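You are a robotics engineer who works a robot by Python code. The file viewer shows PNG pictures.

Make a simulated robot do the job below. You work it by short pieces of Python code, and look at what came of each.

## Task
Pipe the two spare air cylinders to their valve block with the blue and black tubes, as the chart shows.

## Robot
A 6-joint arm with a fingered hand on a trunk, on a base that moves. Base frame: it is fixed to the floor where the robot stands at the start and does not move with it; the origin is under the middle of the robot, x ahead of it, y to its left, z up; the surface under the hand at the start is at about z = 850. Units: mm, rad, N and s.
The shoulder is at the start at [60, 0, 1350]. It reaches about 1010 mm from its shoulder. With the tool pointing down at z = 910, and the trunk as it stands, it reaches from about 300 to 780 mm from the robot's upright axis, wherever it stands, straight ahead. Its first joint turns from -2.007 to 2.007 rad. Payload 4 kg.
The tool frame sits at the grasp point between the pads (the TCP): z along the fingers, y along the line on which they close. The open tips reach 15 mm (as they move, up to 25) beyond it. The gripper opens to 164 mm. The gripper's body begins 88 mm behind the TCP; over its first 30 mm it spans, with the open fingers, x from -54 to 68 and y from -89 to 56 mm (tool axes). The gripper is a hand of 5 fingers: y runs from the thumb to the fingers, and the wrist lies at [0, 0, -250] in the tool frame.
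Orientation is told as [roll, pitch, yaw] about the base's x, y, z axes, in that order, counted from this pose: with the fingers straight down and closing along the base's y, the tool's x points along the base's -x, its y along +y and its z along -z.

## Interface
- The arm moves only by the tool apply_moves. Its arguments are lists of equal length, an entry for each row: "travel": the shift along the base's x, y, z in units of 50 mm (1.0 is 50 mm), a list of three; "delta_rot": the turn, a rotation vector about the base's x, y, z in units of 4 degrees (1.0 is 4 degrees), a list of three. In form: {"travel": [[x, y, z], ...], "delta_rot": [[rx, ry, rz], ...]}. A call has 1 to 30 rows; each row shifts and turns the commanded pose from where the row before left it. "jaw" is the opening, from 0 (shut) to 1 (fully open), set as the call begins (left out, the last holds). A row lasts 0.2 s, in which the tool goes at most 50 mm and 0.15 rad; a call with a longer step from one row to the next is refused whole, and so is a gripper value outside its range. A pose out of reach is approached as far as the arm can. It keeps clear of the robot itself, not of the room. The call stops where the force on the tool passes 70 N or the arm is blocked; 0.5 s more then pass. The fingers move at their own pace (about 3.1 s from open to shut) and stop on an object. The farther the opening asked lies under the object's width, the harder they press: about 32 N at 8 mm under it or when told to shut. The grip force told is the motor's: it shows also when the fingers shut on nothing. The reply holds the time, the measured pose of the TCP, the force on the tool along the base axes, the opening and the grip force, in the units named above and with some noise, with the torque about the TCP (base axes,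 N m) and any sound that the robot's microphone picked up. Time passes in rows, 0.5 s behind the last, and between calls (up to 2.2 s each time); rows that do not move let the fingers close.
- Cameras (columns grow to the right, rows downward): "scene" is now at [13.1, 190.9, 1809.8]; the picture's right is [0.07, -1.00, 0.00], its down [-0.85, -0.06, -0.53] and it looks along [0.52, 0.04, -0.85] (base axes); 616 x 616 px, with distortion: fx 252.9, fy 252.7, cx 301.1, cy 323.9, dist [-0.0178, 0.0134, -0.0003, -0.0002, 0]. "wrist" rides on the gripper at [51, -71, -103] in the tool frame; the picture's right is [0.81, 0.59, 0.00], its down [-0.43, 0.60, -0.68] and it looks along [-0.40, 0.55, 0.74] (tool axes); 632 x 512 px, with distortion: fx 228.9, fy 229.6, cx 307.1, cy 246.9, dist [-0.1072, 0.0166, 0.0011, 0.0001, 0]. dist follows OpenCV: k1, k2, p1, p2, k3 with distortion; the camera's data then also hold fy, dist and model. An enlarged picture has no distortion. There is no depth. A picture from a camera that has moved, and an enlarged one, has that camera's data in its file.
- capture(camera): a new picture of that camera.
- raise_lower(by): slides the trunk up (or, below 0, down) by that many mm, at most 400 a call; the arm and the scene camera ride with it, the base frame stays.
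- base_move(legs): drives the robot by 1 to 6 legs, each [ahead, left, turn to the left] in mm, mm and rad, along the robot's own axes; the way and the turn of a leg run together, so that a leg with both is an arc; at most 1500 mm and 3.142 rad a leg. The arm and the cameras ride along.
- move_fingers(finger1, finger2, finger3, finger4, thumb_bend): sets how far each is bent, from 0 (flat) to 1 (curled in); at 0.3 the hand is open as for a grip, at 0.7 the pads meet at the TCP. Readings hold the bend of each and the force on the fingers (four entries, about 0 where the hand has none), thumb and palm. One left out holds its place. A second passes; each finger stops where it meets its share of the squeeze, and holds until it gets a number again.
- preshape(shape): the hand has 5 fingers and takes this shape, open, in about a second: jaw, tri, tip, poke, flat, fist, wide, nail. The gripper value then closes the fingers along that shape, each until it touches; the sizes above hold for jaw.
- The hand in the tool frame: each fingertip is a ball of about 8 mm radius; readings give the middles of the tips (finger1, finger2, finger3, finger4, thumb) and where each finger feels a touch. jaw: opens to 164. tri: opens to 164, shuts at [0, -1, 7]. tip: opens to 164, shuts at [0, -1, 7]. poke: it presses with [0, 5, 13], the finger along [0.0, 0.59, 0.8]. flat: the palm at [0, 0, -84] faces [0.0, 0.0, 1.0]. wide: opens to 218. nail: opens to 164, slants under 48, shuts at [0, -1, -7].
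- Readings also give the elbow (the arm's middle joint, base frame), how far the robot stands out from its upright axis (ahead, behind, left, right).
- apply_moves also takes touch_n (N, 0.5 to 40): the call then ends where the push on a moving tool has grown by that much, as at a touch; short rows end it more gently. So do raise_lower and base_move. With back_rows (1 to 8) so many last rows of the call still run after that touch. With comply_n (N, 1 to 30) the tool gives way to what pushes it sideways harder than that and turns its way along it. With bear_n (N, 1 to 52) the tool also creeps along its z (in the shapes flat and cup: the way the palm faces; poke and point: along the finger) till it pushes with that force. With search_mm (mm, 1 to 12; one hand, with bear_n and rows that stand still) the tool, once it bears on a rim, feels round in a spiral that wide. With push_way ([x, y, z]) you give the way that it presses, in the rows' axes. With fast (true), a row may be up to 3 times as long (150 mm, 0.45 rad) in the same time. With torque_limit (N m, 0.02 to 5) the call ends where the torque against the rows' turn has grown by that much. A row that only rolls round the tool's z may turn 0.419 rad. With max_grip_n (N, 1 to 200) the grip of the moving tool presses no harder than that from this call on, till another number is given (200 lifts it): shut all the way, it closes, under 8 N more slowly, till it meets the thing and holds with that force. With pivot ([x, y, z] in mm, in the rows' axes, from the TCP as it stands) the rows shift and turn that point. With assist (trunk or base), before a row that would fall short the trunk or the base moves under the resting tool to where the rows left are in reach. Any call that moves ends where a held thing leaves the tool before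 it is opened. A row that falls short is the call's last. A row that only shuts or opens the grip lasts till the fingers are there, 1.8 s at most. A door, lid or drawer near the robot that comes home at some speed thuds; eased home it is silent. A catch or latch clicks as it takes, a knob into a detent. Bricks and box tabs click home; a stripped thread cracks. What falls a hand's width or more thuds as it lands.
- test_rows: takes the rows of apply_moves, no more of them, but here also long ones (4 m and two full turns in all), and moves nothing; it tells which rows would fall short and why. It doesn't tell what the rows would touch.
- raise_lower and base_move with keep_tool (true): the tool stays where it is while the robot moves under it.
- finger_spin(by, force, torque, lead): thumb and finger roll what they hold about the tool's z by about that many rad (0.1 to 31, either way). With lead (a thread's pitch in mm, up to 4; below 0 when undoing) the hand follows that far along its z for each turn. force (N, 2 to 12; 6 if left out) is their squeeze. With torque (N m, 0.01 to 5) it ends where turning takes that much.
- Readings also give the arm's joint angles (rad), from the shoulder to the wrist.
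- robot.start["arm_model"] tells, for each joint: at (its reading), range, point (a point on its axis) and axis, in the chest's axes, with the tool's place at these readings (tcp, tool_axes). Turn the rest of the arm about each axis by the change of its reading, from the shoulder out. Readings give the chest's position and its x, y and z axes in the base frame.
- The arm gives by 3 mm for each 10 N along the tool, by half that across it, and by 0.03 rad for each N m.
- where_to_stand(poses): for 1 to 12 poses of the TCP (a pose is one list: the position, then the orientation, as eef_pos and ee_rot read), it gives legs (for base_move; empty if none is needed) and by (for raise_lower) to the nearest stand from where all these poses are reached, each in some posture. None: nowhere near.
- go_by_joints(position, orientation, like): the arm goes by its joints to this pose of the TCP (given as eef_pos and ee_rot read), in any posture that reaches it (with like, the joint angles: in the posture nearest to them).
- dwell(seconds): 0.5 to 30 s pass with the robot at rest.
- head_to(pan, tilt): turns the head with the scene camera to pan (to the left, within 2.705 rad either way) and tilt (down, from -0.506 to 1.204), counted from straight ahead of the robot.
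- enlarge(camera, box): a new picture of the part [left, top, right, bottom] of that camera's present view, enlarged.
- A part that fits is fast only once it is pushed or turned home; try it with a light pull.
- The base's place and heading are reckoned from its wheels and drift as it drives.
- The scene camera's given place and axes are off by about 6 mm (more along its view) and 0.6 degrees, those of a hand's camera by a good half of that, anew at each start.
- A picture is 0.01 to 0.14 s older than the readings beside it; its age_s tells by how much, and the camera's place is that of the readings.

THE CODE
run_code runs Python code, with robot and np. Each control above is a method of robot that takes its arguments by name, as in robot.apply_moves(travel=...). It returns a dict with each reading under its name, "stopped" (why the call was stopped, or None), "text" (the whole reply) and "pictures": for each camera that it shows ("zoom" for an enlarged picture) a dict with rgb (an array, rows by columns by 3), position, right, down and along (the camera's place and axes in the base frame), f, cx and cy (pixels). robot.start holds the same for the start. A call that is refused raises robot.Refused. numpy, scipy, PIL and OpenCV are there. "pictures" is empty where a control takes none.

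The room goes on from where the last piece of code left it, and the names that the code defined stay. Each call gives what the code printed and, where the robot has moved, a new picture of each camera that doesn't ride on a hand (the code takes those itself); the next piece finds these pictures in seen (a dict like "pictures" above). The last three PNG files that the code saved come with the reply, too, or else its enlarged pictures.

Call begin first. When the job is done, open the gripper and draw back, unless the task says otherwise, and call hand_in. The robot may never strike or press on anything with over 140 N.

Request:
begin()

```text
The code runs in /workdir/runs/start0.
clock: 0.0
eef_pos: [457.4, -208.1, 1242.7]
ee_rot: [-0.001, 0.002, 0.001]
contact_force: [0.0, -0.1, -0.2]
wrist_torque: [-0.03, 0.0, 0.04]
opening: 164.5
finger_force: 0.2
shape: jaw
bend: [0.3, 0.3, 0.3, 0.3, 0.3]
finger forces: [0.1, 0.0, 0.0, 0.0, 0.0, 0.0]
fingertips: [[85.2, -27.7, 6.1], [52.6, 73.6, 6.7], [-53.2, 73.2, 6.7], [-85.5, -28.2, 6.9], [0.2, -90.5, 6.2]]
joint angles: [0.483, 0.157, 0.0, 2.019, 0.0, 0.965, -2.054]
elbow: [140.7, -42.2, 1694.0]
trunk travel left (down, up): [-878.0, 112.0]
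robot x, y, heading: [-2.9, -1.9, 0.005]
stands out: [555.0, 308.0, 308.0, 308.0]
chest position: [1.0, -0.0, 1349.8]
chest axes: [[1.0, 0.0, -0.0009], [0.0, 1.0, -0.0002], [0.0009, 0.0002, 1.0]]
head pan, tilt: [0.072, 1.016]
at 0 s; pictures: scene
```

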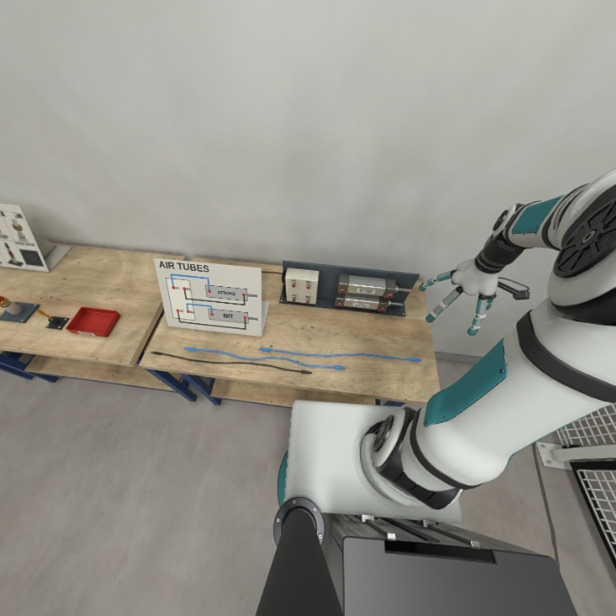

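```python
import json
print({k:v for k,v in robot.start.items() if k not in ('pictures','text')})
from PIL import Image
def save(p,name):
    Image.fromarray(np.asarray(p['rgb']).astype(np.uint8)).save(name)
r1=robot.enlarge(camera='scene',box=[145,240,285,350]); 
r2=robot.enlarge(camera='scene',box=[275,240,425,340]);
r3=robot.enlarge(camera='scene',box=[140,290,440,410]);
for r in (r1,r2,r3):
    p=r['pictures']['zoom']; print({k:(v if k!='rgb' else v.shape) for k,v in p.items()})
```

```text
{'stopped': None, 'clock': 0.0, 'eef_pos': [457.4, -208.1, 1242.7], 'ee_rot': [-0.001, 0.002, 0.001], 'contact_force': [0.0, -0.1, -0.2], 'wrist_torque': [-0.03, 0.0, 0.04], 'opening': 164.5, 'finger_force': 0.2, 'shape': 'jaw', 'bend': [0.3, 0.3, 0.3, 0.3, 0.3], 'finger forces': [0.1, 0.0, 0.0, 0.0, 0.0, 0.0], 'fingertips': [[85.2, -27.7, 6.1], [52.6, 73.6, 6.7], [-53.2, 73.2, 6.7], [-85.5, -28.2, 6.9], [0.2, -90.5, 6.2]], 'joint angles': [0.483, 0.157, 0.0, 2.019, 0.0, 0.965, -2.054], 'elbow': [140.7, -42.2, 1694.0], 'trunk travel left (down, up)': [-878.0, 112.0], 'robot x, y, heading': [-2.9, -1.9, 0.005], 'stands out': [555.0, 308.0, 308.0, 308.0], 'chest position': [1.0, -0.0, 1349.8], 'chest axes': [[1.0, 0.0, -0.0009], [0.0, 1.0, -0.0002], [0.0009, 0.0002, 1.0]], 'head pan, tilt': [0.072, 1.016], 'arm_model': {'at': [0.48415, 0.1576, 0.0, 2.01935, -0.00035, 0.96464, -2.05478], 'range': [[-1.95477, 1.95477], [-0.31416, 2.70526], [0.0, 0.0], [0.03491, 2.56563], [-2.86234, 2.86234], [-1.41372, 1.41372], [-3.00197, 3.00197]], 'point': [[58.9, -0.3, -99.6], [58.8, -0.3, 0.4], [73.4, -8.0, 104.9], [141.5, -44.0, 342.7], [255.3, -103.8, 301.1], [455.4, -209.0, 144.7], [455.5, -209.0, 74.7]], 'axis': [[0.0009, 0.0002, -1.0], [0.4655, 0.885, 0.0006], [0.0, 0.0, 0.0], [0.4655, 0.885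, 0.0006], [0.7279, -0.3825, -0.5691], [0.4654, 0.8851, 0.0004], [0.0009, -0.0001, -1.0]], 'slides': [False, False, False, False, False, False, False], 'tcp': [455.6, -209.0, -105.3], 'tool_axes': [[-1.0, 0.0001, -0.0009], [0.0001, 1.0, -0.0001], [0.0009, -0.0001, -1.0]]}}
{'position': array([  13.1,  190.9, 1809.8]), 'right': array([ 7.140e-02, -9.974e-01,  1.000e-04]), 'down': array([-0.8485, -0.0608, -0.5256]), 'along': array([ 0.5243,  0.0374, -0.8507]), 'f': 1106.6, 'cx': 686.5, 'cy': 435.0, 'age_s': 0.025, 'rgb': (616, 616, 3)}
{'position': array([  13.1,  190.9, 1809.8]), 'right': array([ 7.140e-02, -9.974e-01,  1.000e-04]), 'down': array([-0.8485, -0.0608, -0.5256]), 'along': array([ 0.5243,  0.0374, -0.8507]), 'f': 1034.0, 'cx': 107.0, 'cy': 447.2, 'age_s': 0.025, 'rgb': (616, 616, 3)}
{'position': array([  13.1,  190.9, 1809.8]), 'right': array([ 7.140e-02, -9.974e-01,  1.000e-04]), 'down': array([-0.8485, -0.0608, -0.5256]), 'along': array([ 0.5243,  0.0374, -0.8507]), 'f': 516.5, 'cx': 330.7, 'cy': 254.1, 'age_s': 0.025, 'rgb': (616, 616, 3)}
at 0 s; pictures: 002_zoom.png, 003_zoom.png, 004_zoom.png
```

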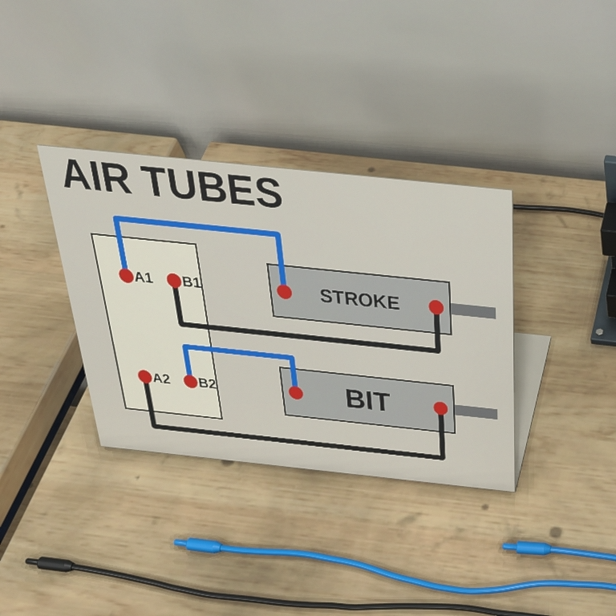

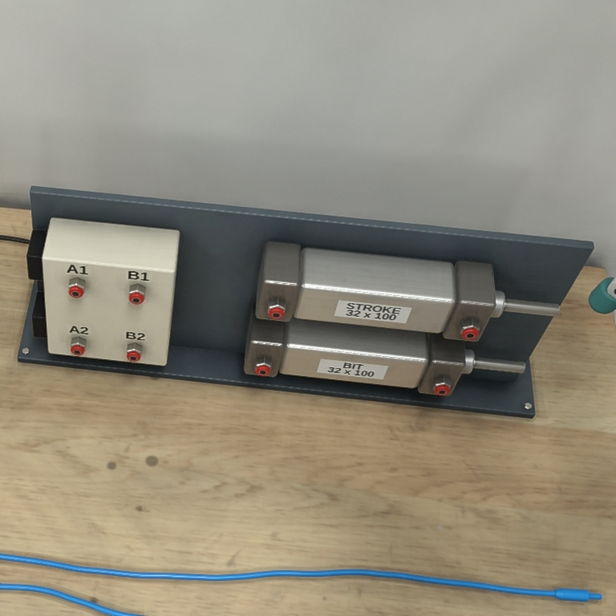

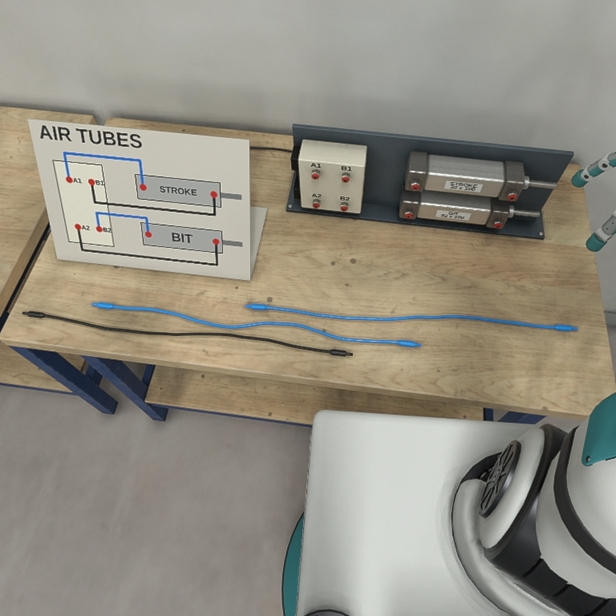

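```python
r1=robot.enlarge(camera='scene',box=[140,300,260,420]); 
r2=robot.enlarge(camera='scene',box=[240,300,360,420]);
r3=robot.enlarge(camera='scene',box=[340,290,460,410]);
```

```text
at 0 s; pictures: 005_zoom.png, 006_zoom.png, 007_zoom.png
```

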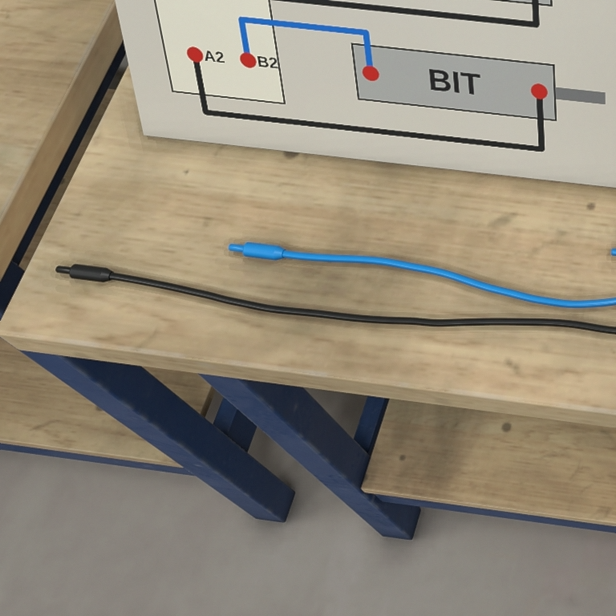

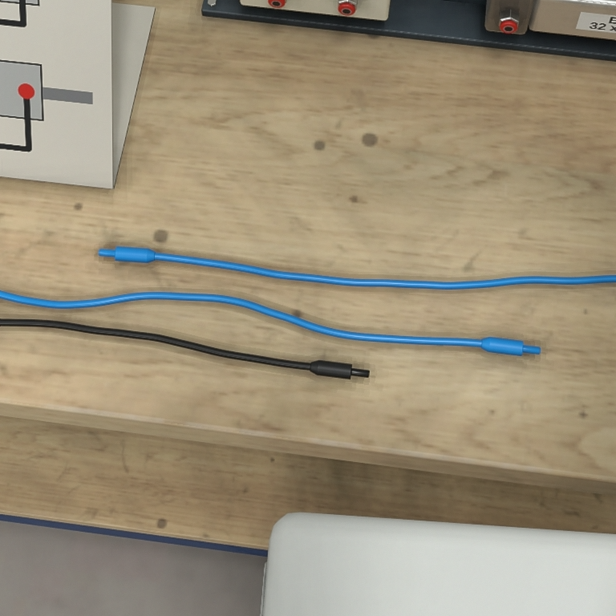

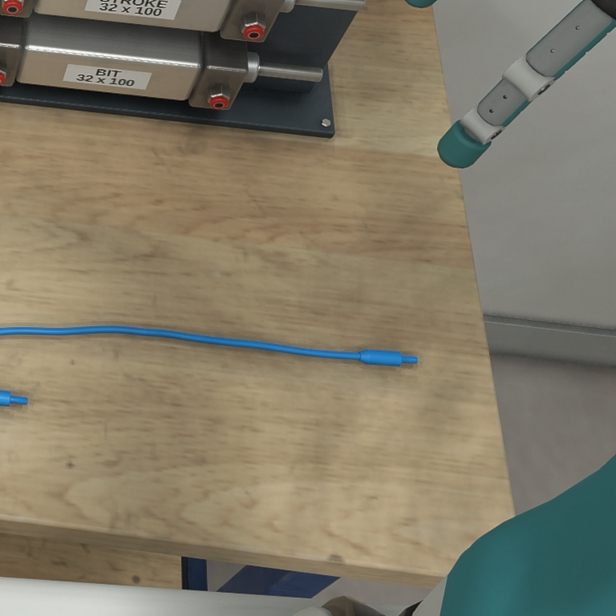

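```python
r=robot.capture(camera='wrist'); p=r['pictures']['wrist']; save(p,'w.png'); print({k:(v if k!='rgb' else v.shape) for k,v in p.items()})
r1=robot.enlarge(camera='scene',box=[0,200,200,400]); save(r1['pictures']['zoom'],'z1.png')
r1=robot.enlarge(camera='scene',box=[230,240,330,340]); save(r1['pictures']['zoom'],'z2.png')
```

```text
{'position': array([ 405.9, -279.4, 1347.4]), 'right': array([-8.086e-01,  5.885e-01,  6.000e-04]), 'down': array([0.4331, 0.5945, 0.6775]), 'along': array([ 0.3984,  0.548 , -0.7355]), 'f': 228.9, 'cx': 307.1, 'cy': 246.9, 'fy': 229.6, 'dist': array([-1.072e-01,  1.660e-02,  1.100e-03,  1.000e-04,  0.000e+00]), 'model': 'radial', 'age_s': 0.044, 'rgb': (512, 632, 3)}
at 0 s; pictures: w.png, z1.png, z2.png
```

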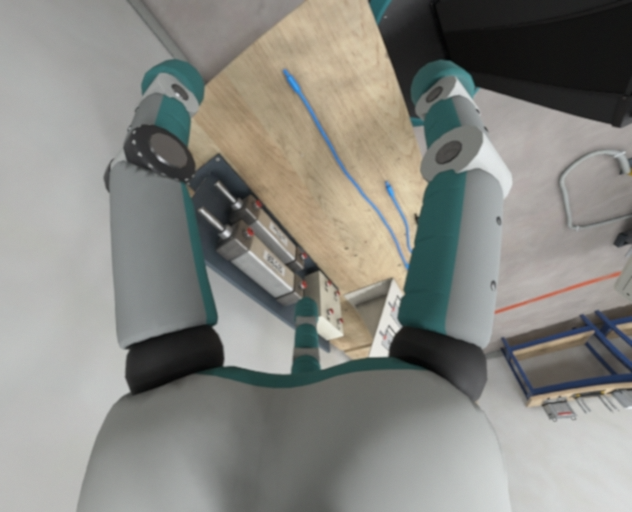

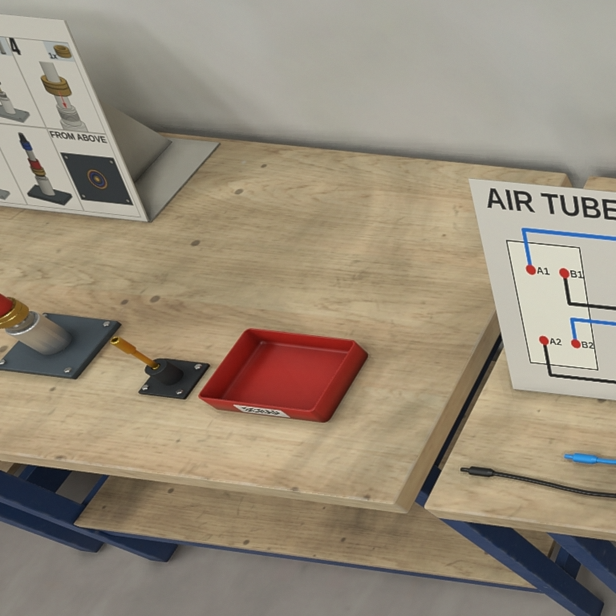

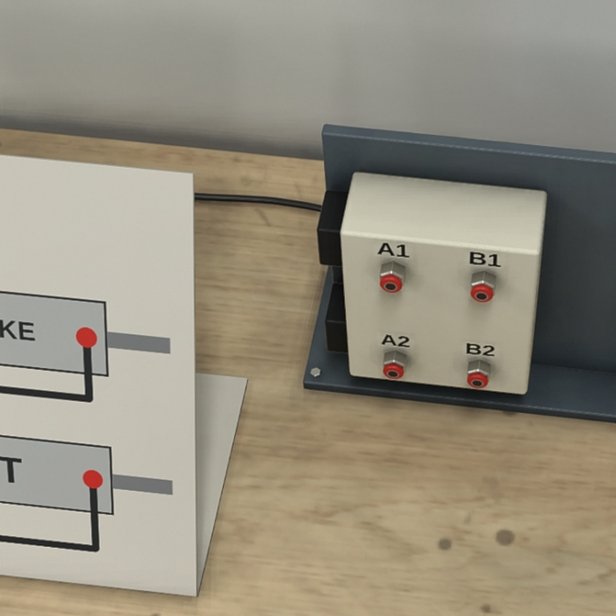

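```python
import cv2
from scipy.spatial.transform import Rotation as Rot
np.set_printoptions(precision=1,suppress=True,linewidth=150)
def ray(p,u,v):
    f=p['f']; fy=p.get('fy',f)
    if 'dist' in p and p['dist'] is not None:
        K=np.array([[f,0,p['cx']],[0,fy,p['cy']],[0,0,1.]])
        xy=cv2.undistortPointsIter(np.array([[[u,v]]],float),K,np.array(p['dist'],float),None,None,(cv2.TERM_CRITERIA_COUNT|cv2.TERM_CRITERIA_EPS,100,1e-9))[0,0]
    else:
        xy=np.array([(u-p['cx'])/f,(v-p['cy'])/fy])
    d=np.array(p['right'])*xy[0]+np.array(p['down'])*xy[1]+np.array(p['along'])
    return np.array(p['position'],float),d/np.linalg.norm(d)
def hit(p,u,v,z=850,ax=2):
    o,d=ray(p,u,v); return o+d*(z-o[ax])/d[ax]
def proj(p,X):
    X=np.array(X,float)-np.array(p['position']); 
    c=np.array([X@p['right'],X@p['down'],X@p['along']])
    x,y=c[0]/c[2],c[1]/c[2]
    if 'dist' in p and p['dist'] is not None:
        k1,k2,p1,p2,k3=p['dist']; r2=x*x+y*y; s=1+k1*r2+k2*r2*r2+k3*r2**3
        x,y=x*s+2*p1*x*y+p2*(r2+2*x*x), y*s+p1*(r2+2*y*y)+2*p2*x*y
    return np.array([p['f']*x+p['cx'],p.get('fy',p['f'])*y+p['cy']])
def tri(obs):
    A=np.zeros((3,3));b=np.zeros(3)
    for p,u,v in obs:
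        o,d=ray(p,u,v); M=np.eye(3)-np.outer(d,d); A+=M; b+=M@o
    X=np.linalg.solve(A,b)
    res=[np.linalg.norm(np.cross(X-ray(p,u,v)[0],ray(p,u,v)[1])) for p,u,v in obs]
    return X,np.array(res)
z3=robot.enlarge(camera='scene',box=[140,290,440,410])['pictures']['zoom']
for n,(u,v) in dict(blkL=(24,314),blkR=(353,354),b1L=(93,305),b1R=(420,344),b2L=(247,306),b2R=(577,329),benchFL=(0,340),benchFR=(615,420),benchBR=(578,155),benchBL=(105,119),panelFL=(287,211),panelFR=(545,238),chartL=(57,260),chartR=(250,281),chartBR=(267,208),cable=(270,148)).items():
    print(n,hit(z3,u,v))
```

```text
blkL [416.8 846.3 850. ]
blkR [379.2 173.3 850. ]
b1L [446.8 712.4 850. ]
b1R [409.3  42.5 850. ]
b2L [467.2 395.8 850. ]
b2R [ 463.9 -272.   850. ]
benchFL [358.3 872.1 850. ]
benchFR [ 287.1 -309.1  850. ]
benchBR [ 936.4 -357.6  850. ]
benchBL [975.3 849.1 850. ]
panelFL [713.8 341.8 850. ]
panelFR [ 680.8 -240.   850. ]
chartL [547.2 824.1 850. ]
chartR [525.7 398.7 850. ]
chartBR [719.1 388.9 850. ]
cable [905.  406.8 850. ]
at 0 s; pictures: 011_zoom.png
```

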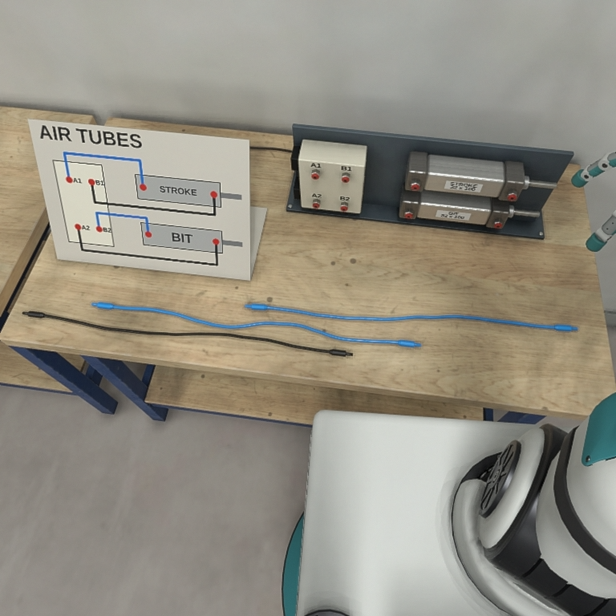

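```python
def show(r,keys=('eef_pos','ee_rot','contact_force','opening','finger_force','bend','finger forces','fingertips','stopped')):
    print({k:r.get(k) for k in keys})
def wpic(name=None):
    p=robot.capture(camera='wrist')['pictures']['wrist']
    if name: save(p,name)
    return p
r=robot.preshape(shape='tip'); print(r['text'])
ims=[wpic()['rgb']]
for j in (0.5,0.2,0.1):
    r=robot.apply_moves(travel=[[0,0,0]]*8,delta_rot=[[0,0,0]]*8,jaw=j); show(r)
    ims.append(wpic()['rgb'])
Image.fromarray(np.vstack([np.hstack(ims[:2]),np.hstack(ims[2:])])).save('w.png')
print(r['text']); print(r['pictures'].keys())
z=robot.enlarge(camera='scene',box=[400,220,540,360]);save(z['pictures']['zoom'],'z1.png')
```

```text
clock: 0.9
eef_pos: [457.5, -207.9, 1243.0]
ee_rot: [-0.001, 0.002, 0.001]
contact_force: [-0.1, -0.4, -0.4]
wrist_torque: [0.01, 0.04, -0.01]
opening: 164.5
finger_force: 0.1
shape: tip
bend: [0.0, 0.3, 0.3, 0.0, 0.24]
finger forces: [0.1, 0.0, 0.0, 0.0, 0.0, 0.0]
fingertips: [[111.6, -35.9, -10.4], [52.6, 73.6, 6.7], [-53.2, 73.2, 6.7], [-112.6, -35.7, -10.0], [0.2, -90.5, 6.2]]
joint angles: [0.483, 0.157, 0.0, 2.018, -0.002, 0.967, -2.054]
elbow: [140.7, -42.2, 1694.0]
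trunk travel left (down, up): [-878.0, 112.0]
robot x, y, heading: [-2.9, -1.9, 0.005]
stands out: [583.0, 308.0, 308.0, 308.0]
chest position: [1.0, -0.0, 1349.8]
chest axes: [[1.0, 0.0, -0.0009], [0.0, 1.0, -0.0002], [0.0009, 0.0002, 1.0]]
head pan, tilt: [0.072, 1.016]
{'eef_pos': [456.8, -209.3, 1243.7], 'ee_rot': [-0.001, 0.002, 0.001], 'contact_force': [0.1, 0.3, 0.2], 'opening': 81.3, 'finger_force': 0.1, 'bend': [0.08, 0.5, 0.5, 0.08, 0.5], 'finger forces': [0.1, 0.0, 0.0, 0.0, 0.1, 0.0], 'fingertips': [[108.9, -35.4, -7.1], [28.7, 39.8, 6.7], [-27.7, 39.8, 6.4], [-108.6, -34.9, -6.8], [-0.1, -48.6, 6.9]], 'stopped': None}
{'eef_pos': [456.9, -209.3, 1243.6], 'ee_rot': [-0.001, 0.002, 0.001], 'contact_force': [0.5, 0.9, -0.9], 'opening': 33.1, 'finger_force': 0.2, 'bend': [0.0, 0.62, 0.62, 0.0, 0.62], 'finger forces': [0.1, 0.1, 0.0, 0.0, 0.0, 0.1], 'fingertips': [[112.6, -35.8, -10.0], [13.6, 19.9, 7.7], [-13.8, 20.5, 6.6], [-111.6, -36.6, -10.0], [0.1, -23.8, 5.6]], 'stopped': None}
{'eef_pos': [456.9, -209.3, 1243.6], 'ee_rot': [-0.001, 0.002, 0.001], 'contact_force': [0.5, -0.1, 0.1], 'opening': 15.9, 'finger_force': 0.1, 'bend': [0.0, 0.66, 0.66, 0.0, 0.66], 'finger forces': [0.1, 0.0, 0.1, 0.0, 0.1, 0.0], 'fingertips': [[113.5, -37.4, -10.9], [9.1, 12.7, 7.3], [-9.3, 13.0, 7.2], [-112.5, -36.8, -11.1], [0.6, -16.2, 6.1]], 'stopped': None}
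clock: 10.8
eef_pos: [456.9, -209.3, 1243.6]
ee_rot: [-0.001, 0.002, 0.001]
contact_force: [0.5, -0.1, 0.1]
mean force: [0.08, -0.02, 0.05]
wrist_torque: [-0.02, 0.02, 0.0]
opening: 15.9
finger_force: 0.1
shape: tip
bend: [0.0, 0.66, 0.66, 0.0, 0.66]
finger forces: [0.1, 0.0, 0.1, 0.0, 0.1, 0.0]
fingertips: [[113.5, -37.4, -10.9], [9.1, 12.7, 7.3], [-9.3, 13.0, 7.2], [-112.5, -36.8, -11.1], [0.6, -16.2, 6.1]]
joint angles: [0.487, 0.155, 0.0, 2.019, -0.002, 0.967, -2.056]
elbow: [141.0, -43.2, 1692.1]
joints allow a turn about the tool's z of: [5.061, -0.873]
trunk travel left (down, up): [-878.0, 112.0]
robot x, y, heading: [-2.9, -1.9, 0.005]
stands out: [583.0, 308.0, 308.0, 308.0]
chest position: [1.0, -0.0, 1349.8]
chest axes: [[1.0, 0.0, -0.0009], [0.0, 1.0, -0.0002], [0.0009, 0.0002, 1.0]]
head pan, tilt: [0.072, 1.016]
dict_keys([])
at 11 s; pictures: scene, w.png, z1.png
```

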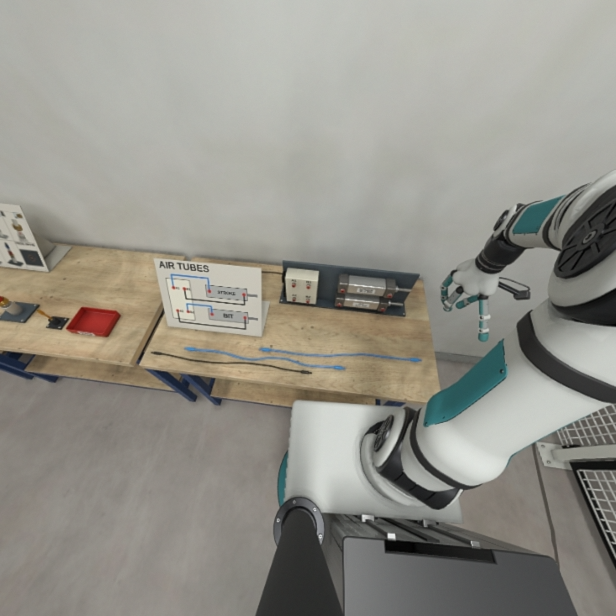

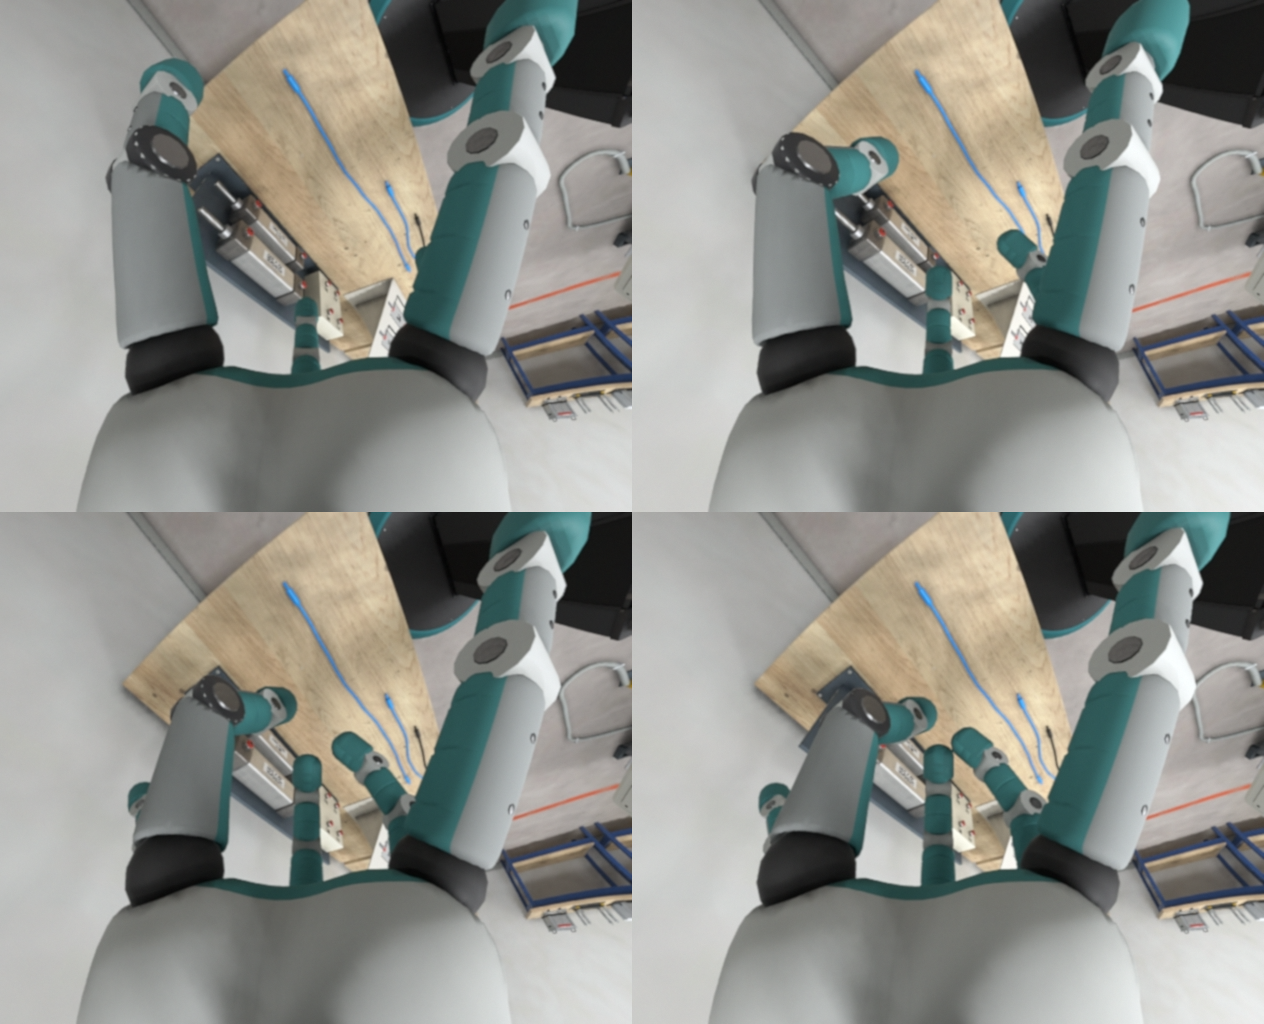

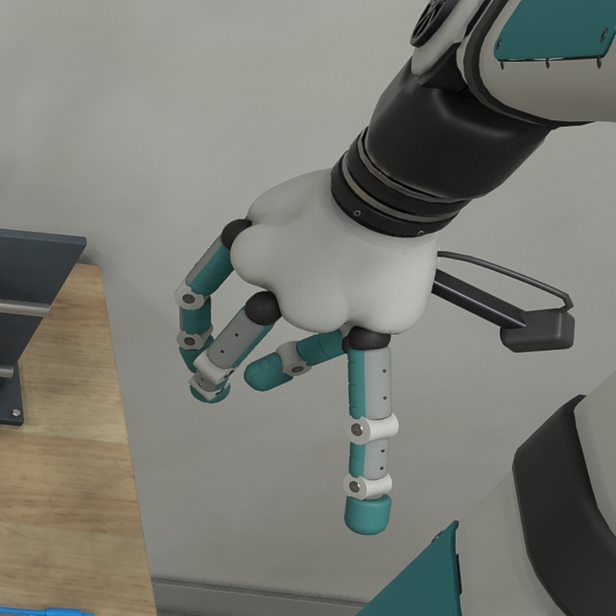

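```python
R0=np.diag([-1.,1,-1])
def Rof(rpy): return Rot.from_euler('xyz',rpy).as_matrix()@R0
def rpyof(R): return Rot.from_matrix(R@R0).as_euler('xyz')
def rv(v): return Rot.from_rotvec(v).as_matrix()
D=np.pi/180
last={}
def upd(r):
    global last
    last=r; return r
def pose(r=None):
    r=r or last
    return np.array(r['eef_pos'],float),Rof(r['ee_rot'])
def still(n=2,**k):
    return upd(robot.apply_moves(travel=[[0,0,0]]*n,delta_rot=[[0,0,0]]*n,**k))
def rows_to(p0,Ra,p1,Rb,step=30,astep=0.1):
    dp=np.array(p1,float)-p0; w=Rot.from_matrix(Rb@Ra.T).as_rotvec()
    n=max(1,int(np.ceil(max(np.linalg.norm(dp)/step,np.linalg.norm(w)/astep))))
    return [list(dp/n/50)]*n,[list(w/n/(4*D))]*n
def goto(p1=None,R1=None,step=30,astep=0.1,**k):
    p0,Ra=pose()
    if p1 is None: p1=p0
    if R1 is None: R1=Ra
    T,W=rows_to(p0,Ra,p1,R1,step,astep)
    for i in range(0,len(T),30):
        r=upd(robot.apply_moves(travel=T[i:i+30],delta_rot=W[i:i+30],**k))
        if r['stopped']: print('STOPPED',r['stopped']); break
    return r
def test(p1,R1):
    p0,Ra=pose(); T,W=rows_to(p0,Ra,p1,R1,100,0.3)
    return robot.test_rows(travel=T,delta_rot=W)['text']
def st(r=None):
    r=r or last
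    print('pos',r['eef_pos'],'rot',r['ee_rot'],'F',r.get('mean force',r['contact_force']),'op',r['opening'],'g',r['finger_force'],'ff',r['finger forces'],'q',r['joint angles'],r['stopped'] or '')
def zoom(cam,box,name=None):
    p=robot.enlarge(camera=cam,box=[int(round(b)) for b in box])['pictures']['zoom']
    if name: save(p,name)
    return p
def tile(ims,name,cols=2):
    ims=[np.asarray(i['rgb'] if isinstance(i,dict) else i).astype(np.uint8) for i in ims]
    h=max(i.shape[0] for i in ims); w=max(i.shape[1] for i in ims)
    rows=(len(ims)+cols-1)//cols; A=np.zeros((rows*h,cols*w,3),np.uint8)
    for k,i in enumerate(ims): A[(k//cols)*h:(k//cols)*h+i.shape[0],(k%cols)*w:(k%cols)*w+i.shape[1]]=i
    Image.fromarray(A).save(name)
upd(robot.preshape(shape='tip'))
ims=[]
for b in (0.5,0.8,1.0):
    r=upd(robot.move_fingers(finger1=b,finger4=b)); r=upd(robot.dwell(seconds=1.5)); print(b,r['bend'],r['fingertips'],r['finger forces'])
    ims+= [zoom('scene',[420,240,530,350]),wpic()]
tile(ims,'a.png')
```

```text
0.5 [0.5, 0.49, 0.49, 0.5, 0.49] [[46.4, -15.5, 6.7], [29.6, 40.2, 6.8], [-30.0, 39.9, 7.5], [-47.2, -14.7, 7.7], [-0.6, -51.9, 5.3]] [0.0, 0.0, 0.0, 0.0, 0.0, 0.1]
0.8 [0.73, 0.49, 0.49, 0.73, 0.49] [[5.0, 2.2, 0.2], [29.6, 40.2, 6.8], [-30.0, 39.9, 7.5], [-4.9, 1.9, 0.3], [-0.6, -51.9, 5.3]] [0.0, 0.1, 0.0, 0.1, 0.0, 0.1]
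1.0 [0.74, 0.49, 0.49, 0.74, 0.49] [[5.0, 3.3, -0.4], [29.6, 40.2, 6.8], [-30.0, 39.9, 7.5], [-5.2, 3.1, 0.4], [-0.6, -51.9, 5.3]] [0.0, 0.1, 0.0, 0.0, 0.0, 0.0]
at 20 s; pictures: scene, a.png
```

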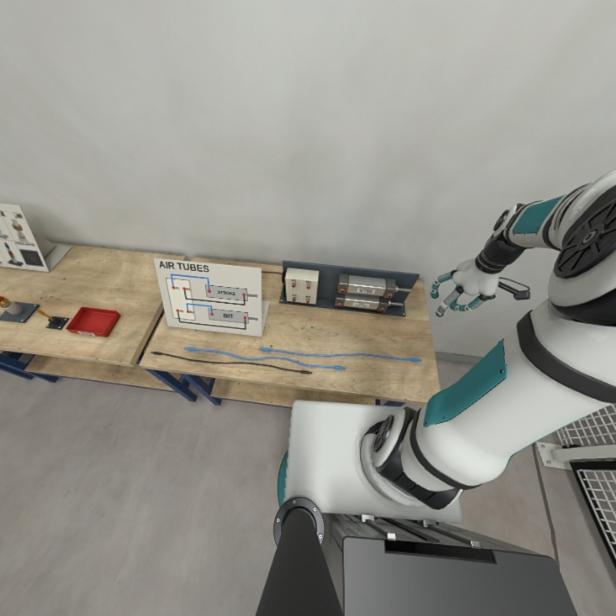

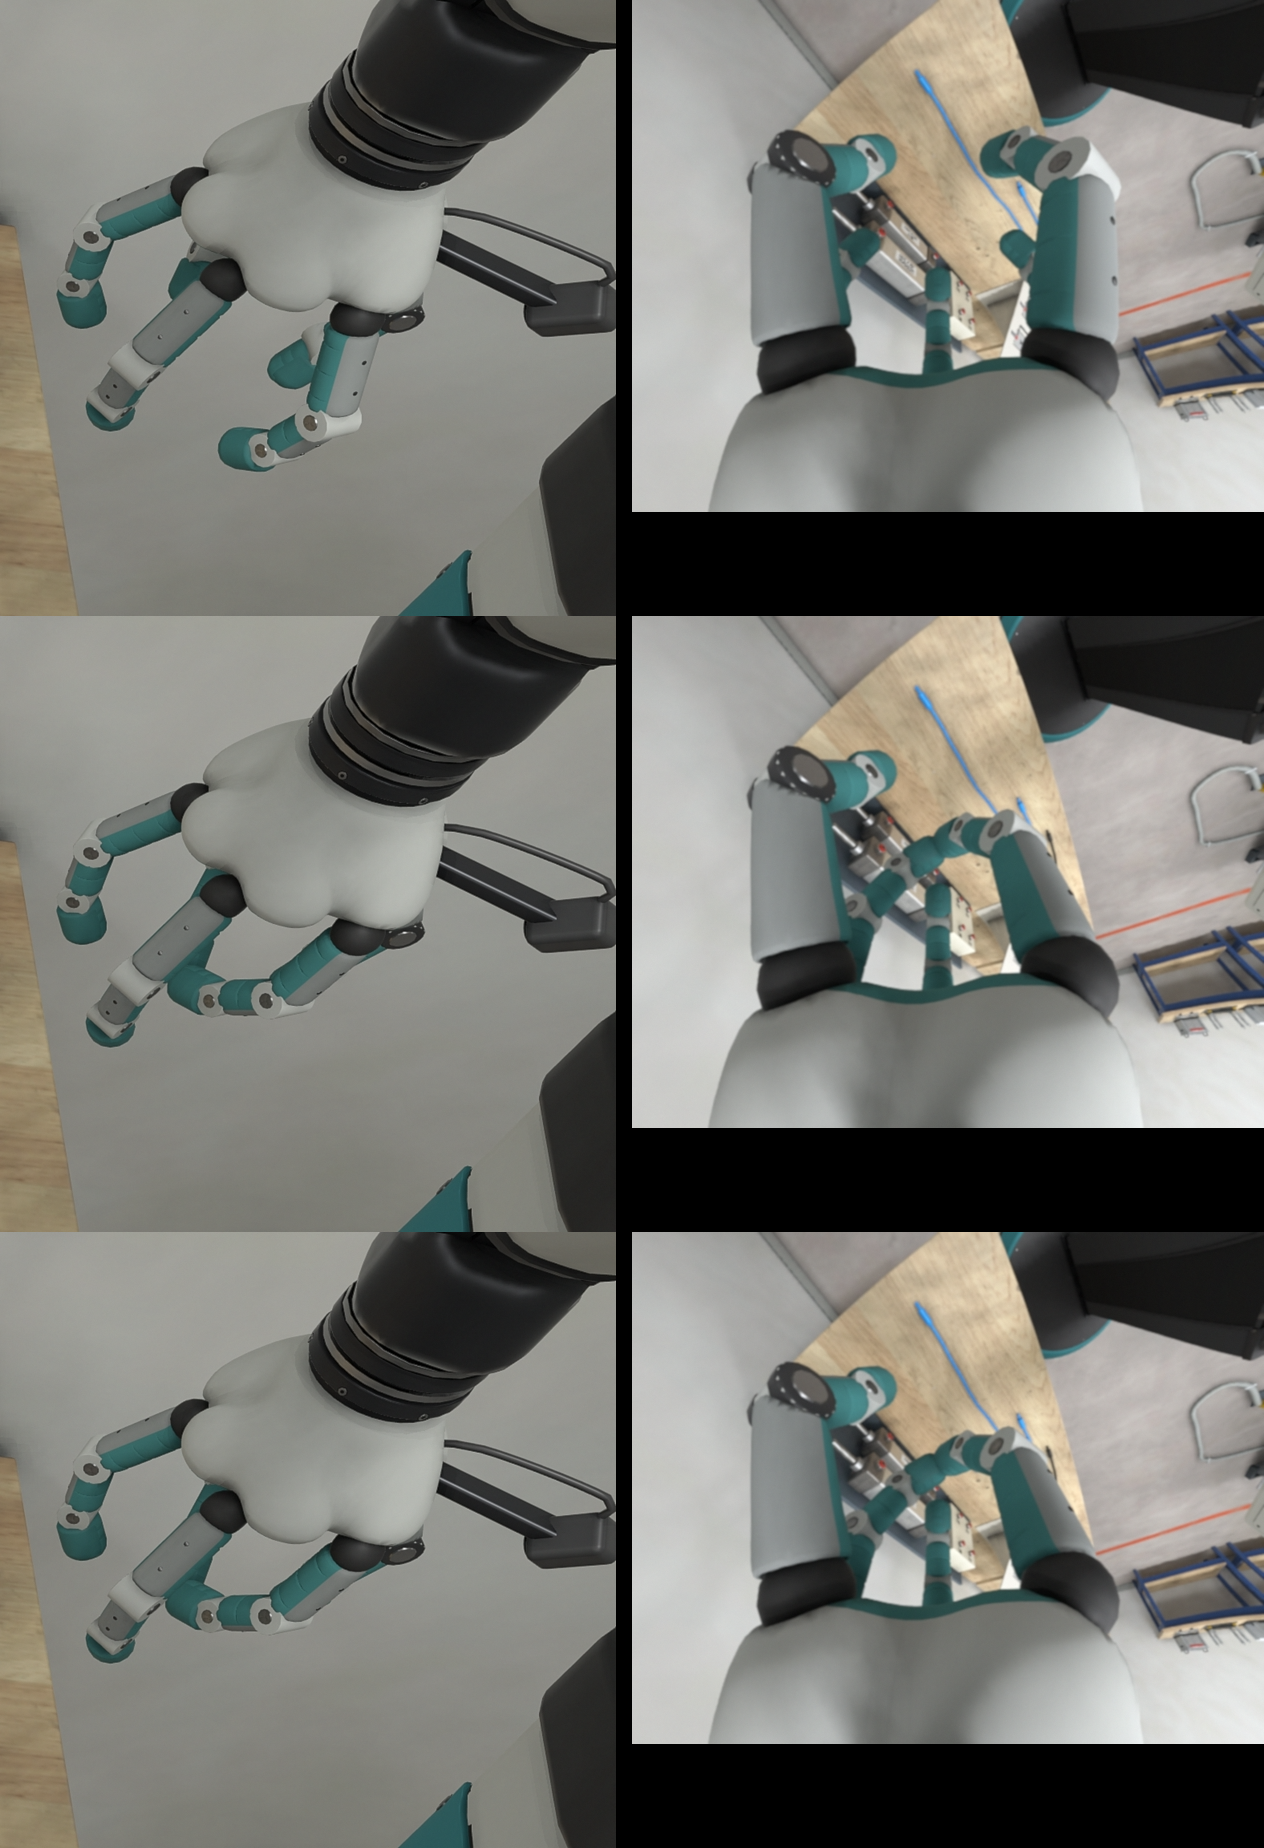

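```python
def fing(wait=1.0,**k):
    r=upd(robot.move_fingers(**k))
    if wait: r=upd(robot.dwell(seconds=wait))
    print(k,'->',r['bend'],r['fingertips'],r['finger forces'],r['opening'],r['stopped'] or '')
    return r
fing(finger1=0.3,finger4=0.3,finger2=0.3,finger3=0.3,thumb_bend=0.3,wait=2)
ims=[]
for b in (0.7,0.8,0.9,1.0):
    fing(finger4=b,wait=1.5)
ims+= [zoom('scene',[420,240,530,350]),wpic()]
for b in (0.7,0.8,0.9,1.0):
    fing(finger1=b,wait=1.5)
ims+= [zoom('scene',[420,240,530,350]),wpic()]
tile(ims,'a.png')
```

```text
{'finger1': 0.3, 'finger4': 0.3, 'finger2': 0.3, 'finger3': 0.3, 'thumb_bend': 0.3} -> [0.3, 0.3, 0.3, 0.3, 0.3] [[84.4, -28.0, 6.3], [54.0, 72.8, 6.3], [-53.1, 72.8, 7.4], [-85.0, -28.2, 6.3], [-0.1, -89.9, 7.3]] [0.0, 0.0, 0.1, 0.0, 0.0, 0.0] 90.2 
{'finger4': 0.7} -> [0.3, 0.3, 0.3, 0.7, 0.31] [[84.4, -28.0, 6.3], [54.0, 72.8, 6.3], [-53.1, 72.8, 7.4], [-7.0, -2.2, 6.7], [-0.6, -89.2, 6.9]] [0.1, 0.1, 0.1, 0.0, 0.0, 0.0] 90.2 
{'finger4': 0.8} -> [0.3, 0.3, 0.3, 0.8, 0.31] [[84.4, -28.0, 6.3], [54.0, 72.8, 6.3], [-53.1, 72.8, 7.4], [8.5, 2.9, -8.6], [0.2, -91.4, 7.3]] [0.0, 0.0, 0.1, 0.1, 0.0, 0.1] 91.0 
{'finger4': 0.9} -> [0.3, 0.3, 0.3, 0.9, 0.32] [[84.4, -28.0, 6.3], [54.0, 72.8, 6.3], [-53.1, 72.8, 7.4], [17.1, 4.7, -27.3], [0.3, -92.1, 6.2]] [0.0, 0.0, 0.0, 0.0, 0.0, 0.0] 91.5 
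{'finger4': 1.0} -> [0.3, 0.3, 0.3, 1.0, 0.32] [[84.4, -28.0, 6.3], [54.0, 72.8, 6.3], [-53.1, 72.8, 7.4], [19.5, 7.5, -46.7], [0.3, -92.1, 6.2]] [0.0, 0.0, 0.1, 0.0, 0.0, 0.0] 91.6 
{'finger1': 0.7} -> [0.7, 0.3, 0.3, 1.0, 0.31] [[7.8, -1.9, 7.1], [54.0, 72.8, 6.3], [-53.1, 72.8, 7.4], [19.5, 7.5, -46.7], [-0.2, -93.1, 6.2]] [0.0, 0.0, 0.0, 0.2, 0.0, 0.0] 75.8 
{'finger1': 0.8} -> [0.8, 0.3, 0.3, 1.0, 0.31] [[-8.1, 2.9, -9.1], [54.0, 72.8, 6.3], [-53.1, 72.8, 7.4], [19.5, 7.5, -46.7], [-0.2, -93.1, 6.2]] [0.0, 0.0, 0.0, 0.1, 0.0, 0.0] 81.8 
{'finger1': 0.9} -> [0.87, 0.3, 0.3, 1.0, 0.31] [[-14.4, 5.1, -22.7], [54.0, 72.8, 6.3], [-53.1, 72.8, 7.4], [20.1, 7.2, -49.2], [-0.2, -93.1, 6.2]] [0.1, 0.0, 0.0, 0.0, 0.1, 0.1] 87.6 
{'finger1': 1.0} -> [0.89, 0.3, 0.3, 1.0, 0.31] [[-14.4, 4.8, -26.4], [54.0, 72.8, 6.3], [-53.1, 72.8, 7.4], [20.6, 7.1, -51.3], [-0.2, -93.1, 6.2]] [0.0, 0.0, 0.0, 0.0, 0.0, 0.0] 89.1
at 43 s; pictures: scene, a.png
```

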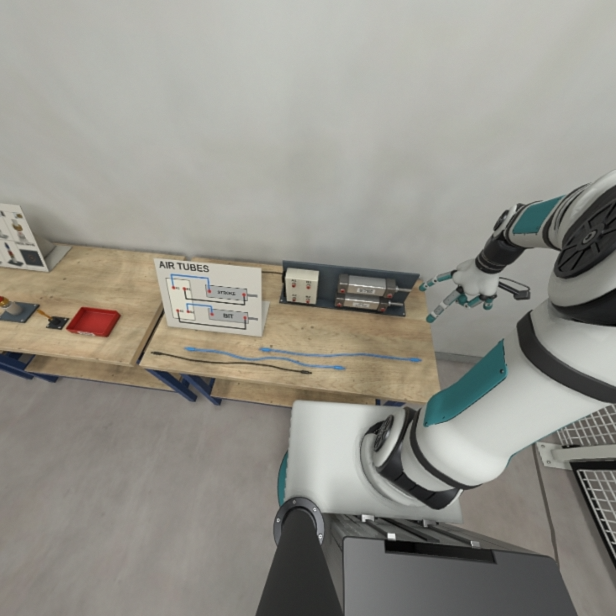

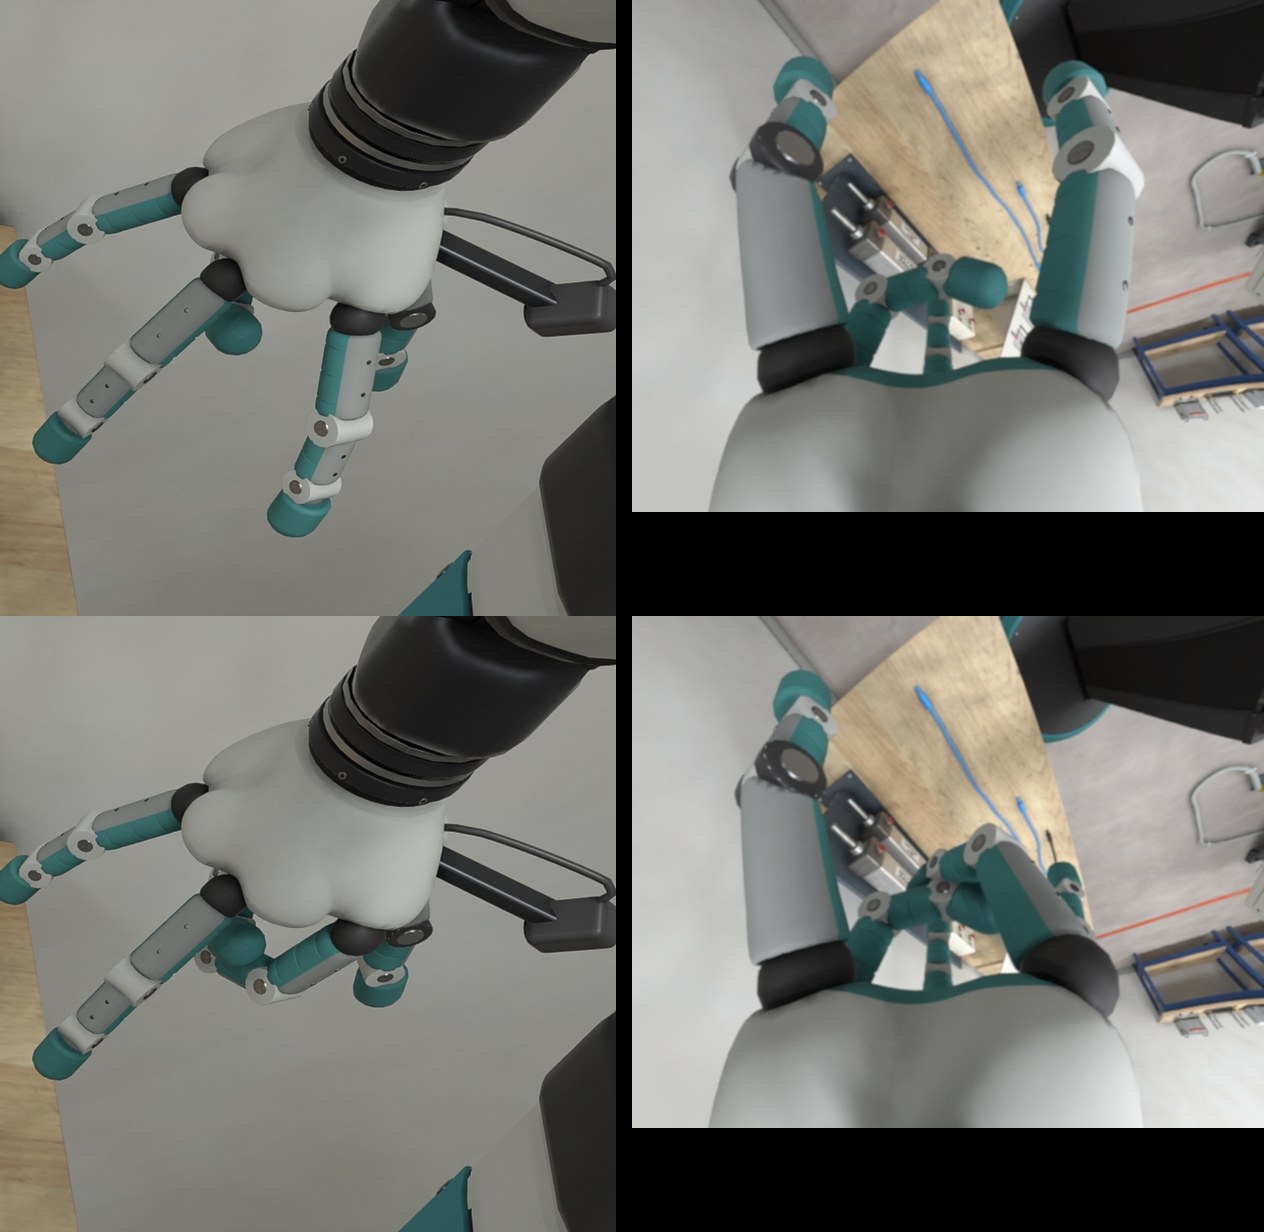

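```python
fing(finger1=0.3,wait=2); fing(finger4=0.3,wait=2)
upd(robot.preshape(shape='jaw')); still(5,jaw=1.0)
upd(robot.raise_lower(by=100)); st()
print(test([720,150,1200],Rof([0,0,0])))
print(test([760,150,1200],Rof([0,-0.25,0])))
```

```text
{'finger1': 0.3} -> [0.3, 0.3, 0.3, 1.0, 0.32] [[84.9, -28.1, 6.8], [54.0, 72.8, 6.3], [-53.1, 72.8, 7.4], [20.3, 6.3, -46.6], [-0.5, -90.4, 6.1]] [0.0, 0.0, 0.1, 0.0, 0.0, 0.1] 91.3 
{'finger4': 0.3} -> [0.3, 0.3, 0.3, 0.3, 0.31] [[84.9, -28.1, 6.8], [54.0, 72.8, 6.3], [-53.1, 72.8, 7.4], [-84.4, -28.0, 6.7], [0.2, -90.1, 6.1]] [0.1, 0.0, 0.0, 0.1, 0.0, 0.0] 91.0 
pos [457.8, -208.0, 1343.7] rot [-0.001, 0.002, 0.001] F [-0.4, -1.1, 0.2] op 163.3 g 0.1 ff [0.0, 0.0, 0.0, 0.0, 0.0, 0.1] q [0.485, 0.157, 0.0, 2.023, -0.002, 0.963, -2.054] 
every row is in reach
fingertips at the last pose, as now bent (base frame): [[634.0, 121.0, 1194.0], [666.0, 222.0, 1194.0], [772.0, 222.0, 1194.0], [805.0, 121.0, 1194.0], [719.0, 59.0, 1195.0]]
every row is in reach
fingertips at the last pose, as now bent (base frame): [[678.0, 121.0, 1173.0], [709.0, 222.0, 1181.0], [812.0, 222.0, 1207.0], [844.0, 121.0, 1215.0], [760.0, 59.0, 1195.0]]
at 53 s; pictures: scene
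```

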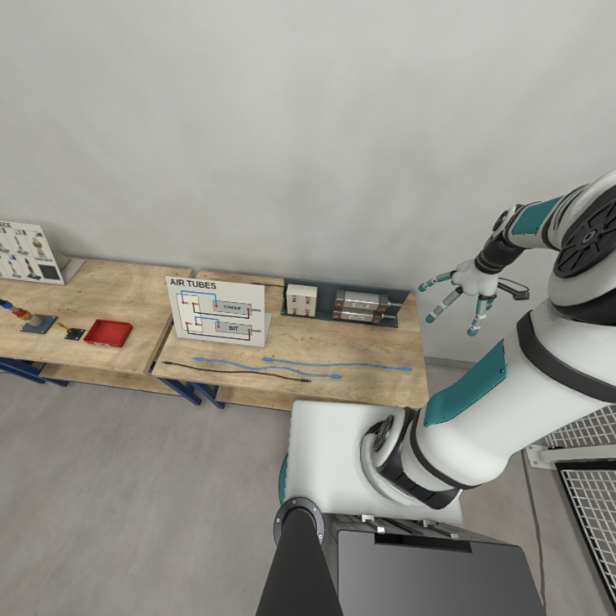

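```python
sA=zoom('scene',[275,255,410,345]); 
goto([780,150,1230],Rof([0,-0.2,0])); st()
w1=wpic('w.png')
z=zoom('wrist',[170,20,450,300],'z1.png')
```

```text
pos [780.9, 148.9, 1230.6] rot [0.001, -0.198, -0.004] F [0.0, -0.4, 0.1] op 163.3 g 0.1 ff [0.0, 0.1, 0.0, 0.1, 0.0, 0.0] q [-0.216, 0.935, 0.0, 1.114, -0.052, 0.895, -1.321]
at 58 s; pictures: scene, w.png, z1.png
```

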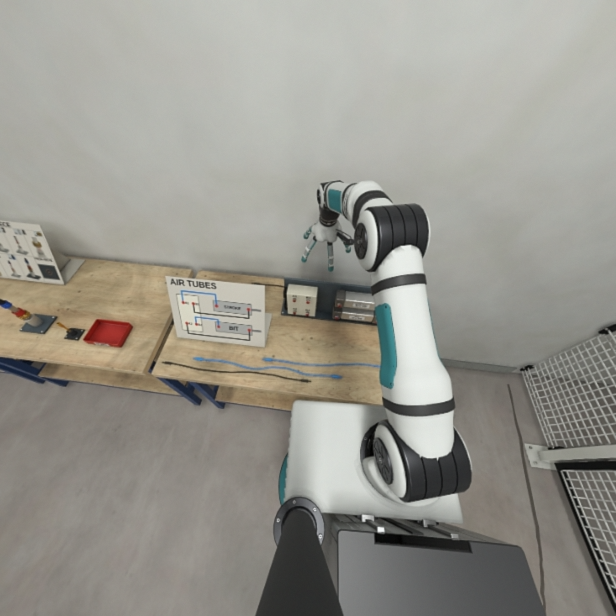

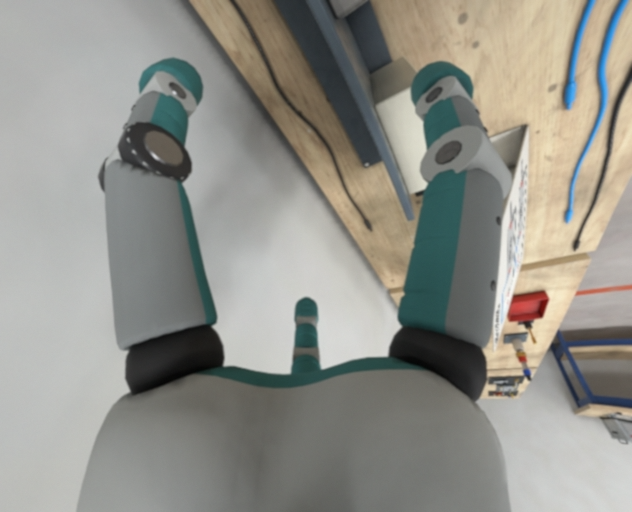

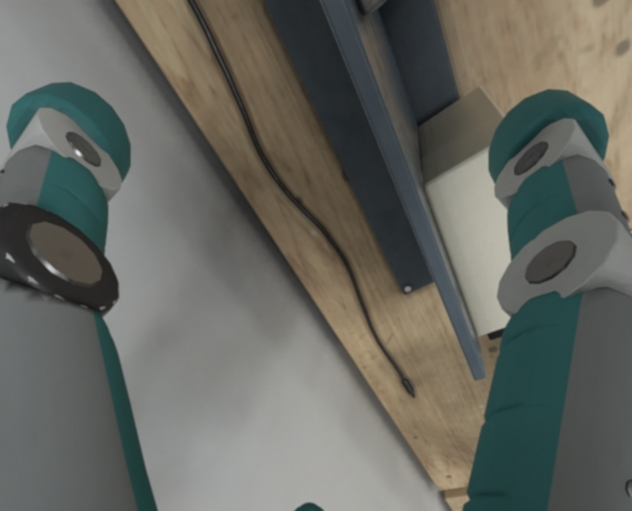

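```python
for n,(u,v) in dict(tip=(414,397),sl=(403,377),mid=(300,205),top=(192,0),edge1=(115,0),edge2=(443,492),baseBL=(402,293)).items():
    print(n,hit(z,u,v,852))
print('panel top corner ray',ray(z,478,379))
zA=z
goto([780,-130,1230],Rof([0,-0.2,0])); st()
w2=wpic('w.png')
zB=zoom('wrist',[150,0,450,300],'z1.png')
```

```text
tip [895.9 504.4 852. ]
sl [891.9 453.9 852. ]
mid [877.3 153.6 852. ]
top [856.9 -29.2 852. ]
edge1 [915.3 -72.7 852. ]
edge2 [967.9 814.6 852. ]
baseBL [826.7 317.  852. ]
panel top corner ray (array([ 710. ,   77.2, 1320.2]), array([ 0.1,  0.7, -0.7]))
pos [777.5, -128.9, 1228.6] rot [-0.005, -0.199, 0.005] F [-0.3, -0.1, 0.1] op 163.3 g 0.1 ff [0.1, 0.0, 0.1, 0.0, 0.0, 0.0] q [0.192, 0.915, 0.0, 1.154, 0.045, 0.874, -1.794]
at 61 s; pictures: scene, w.png, z1.png
```

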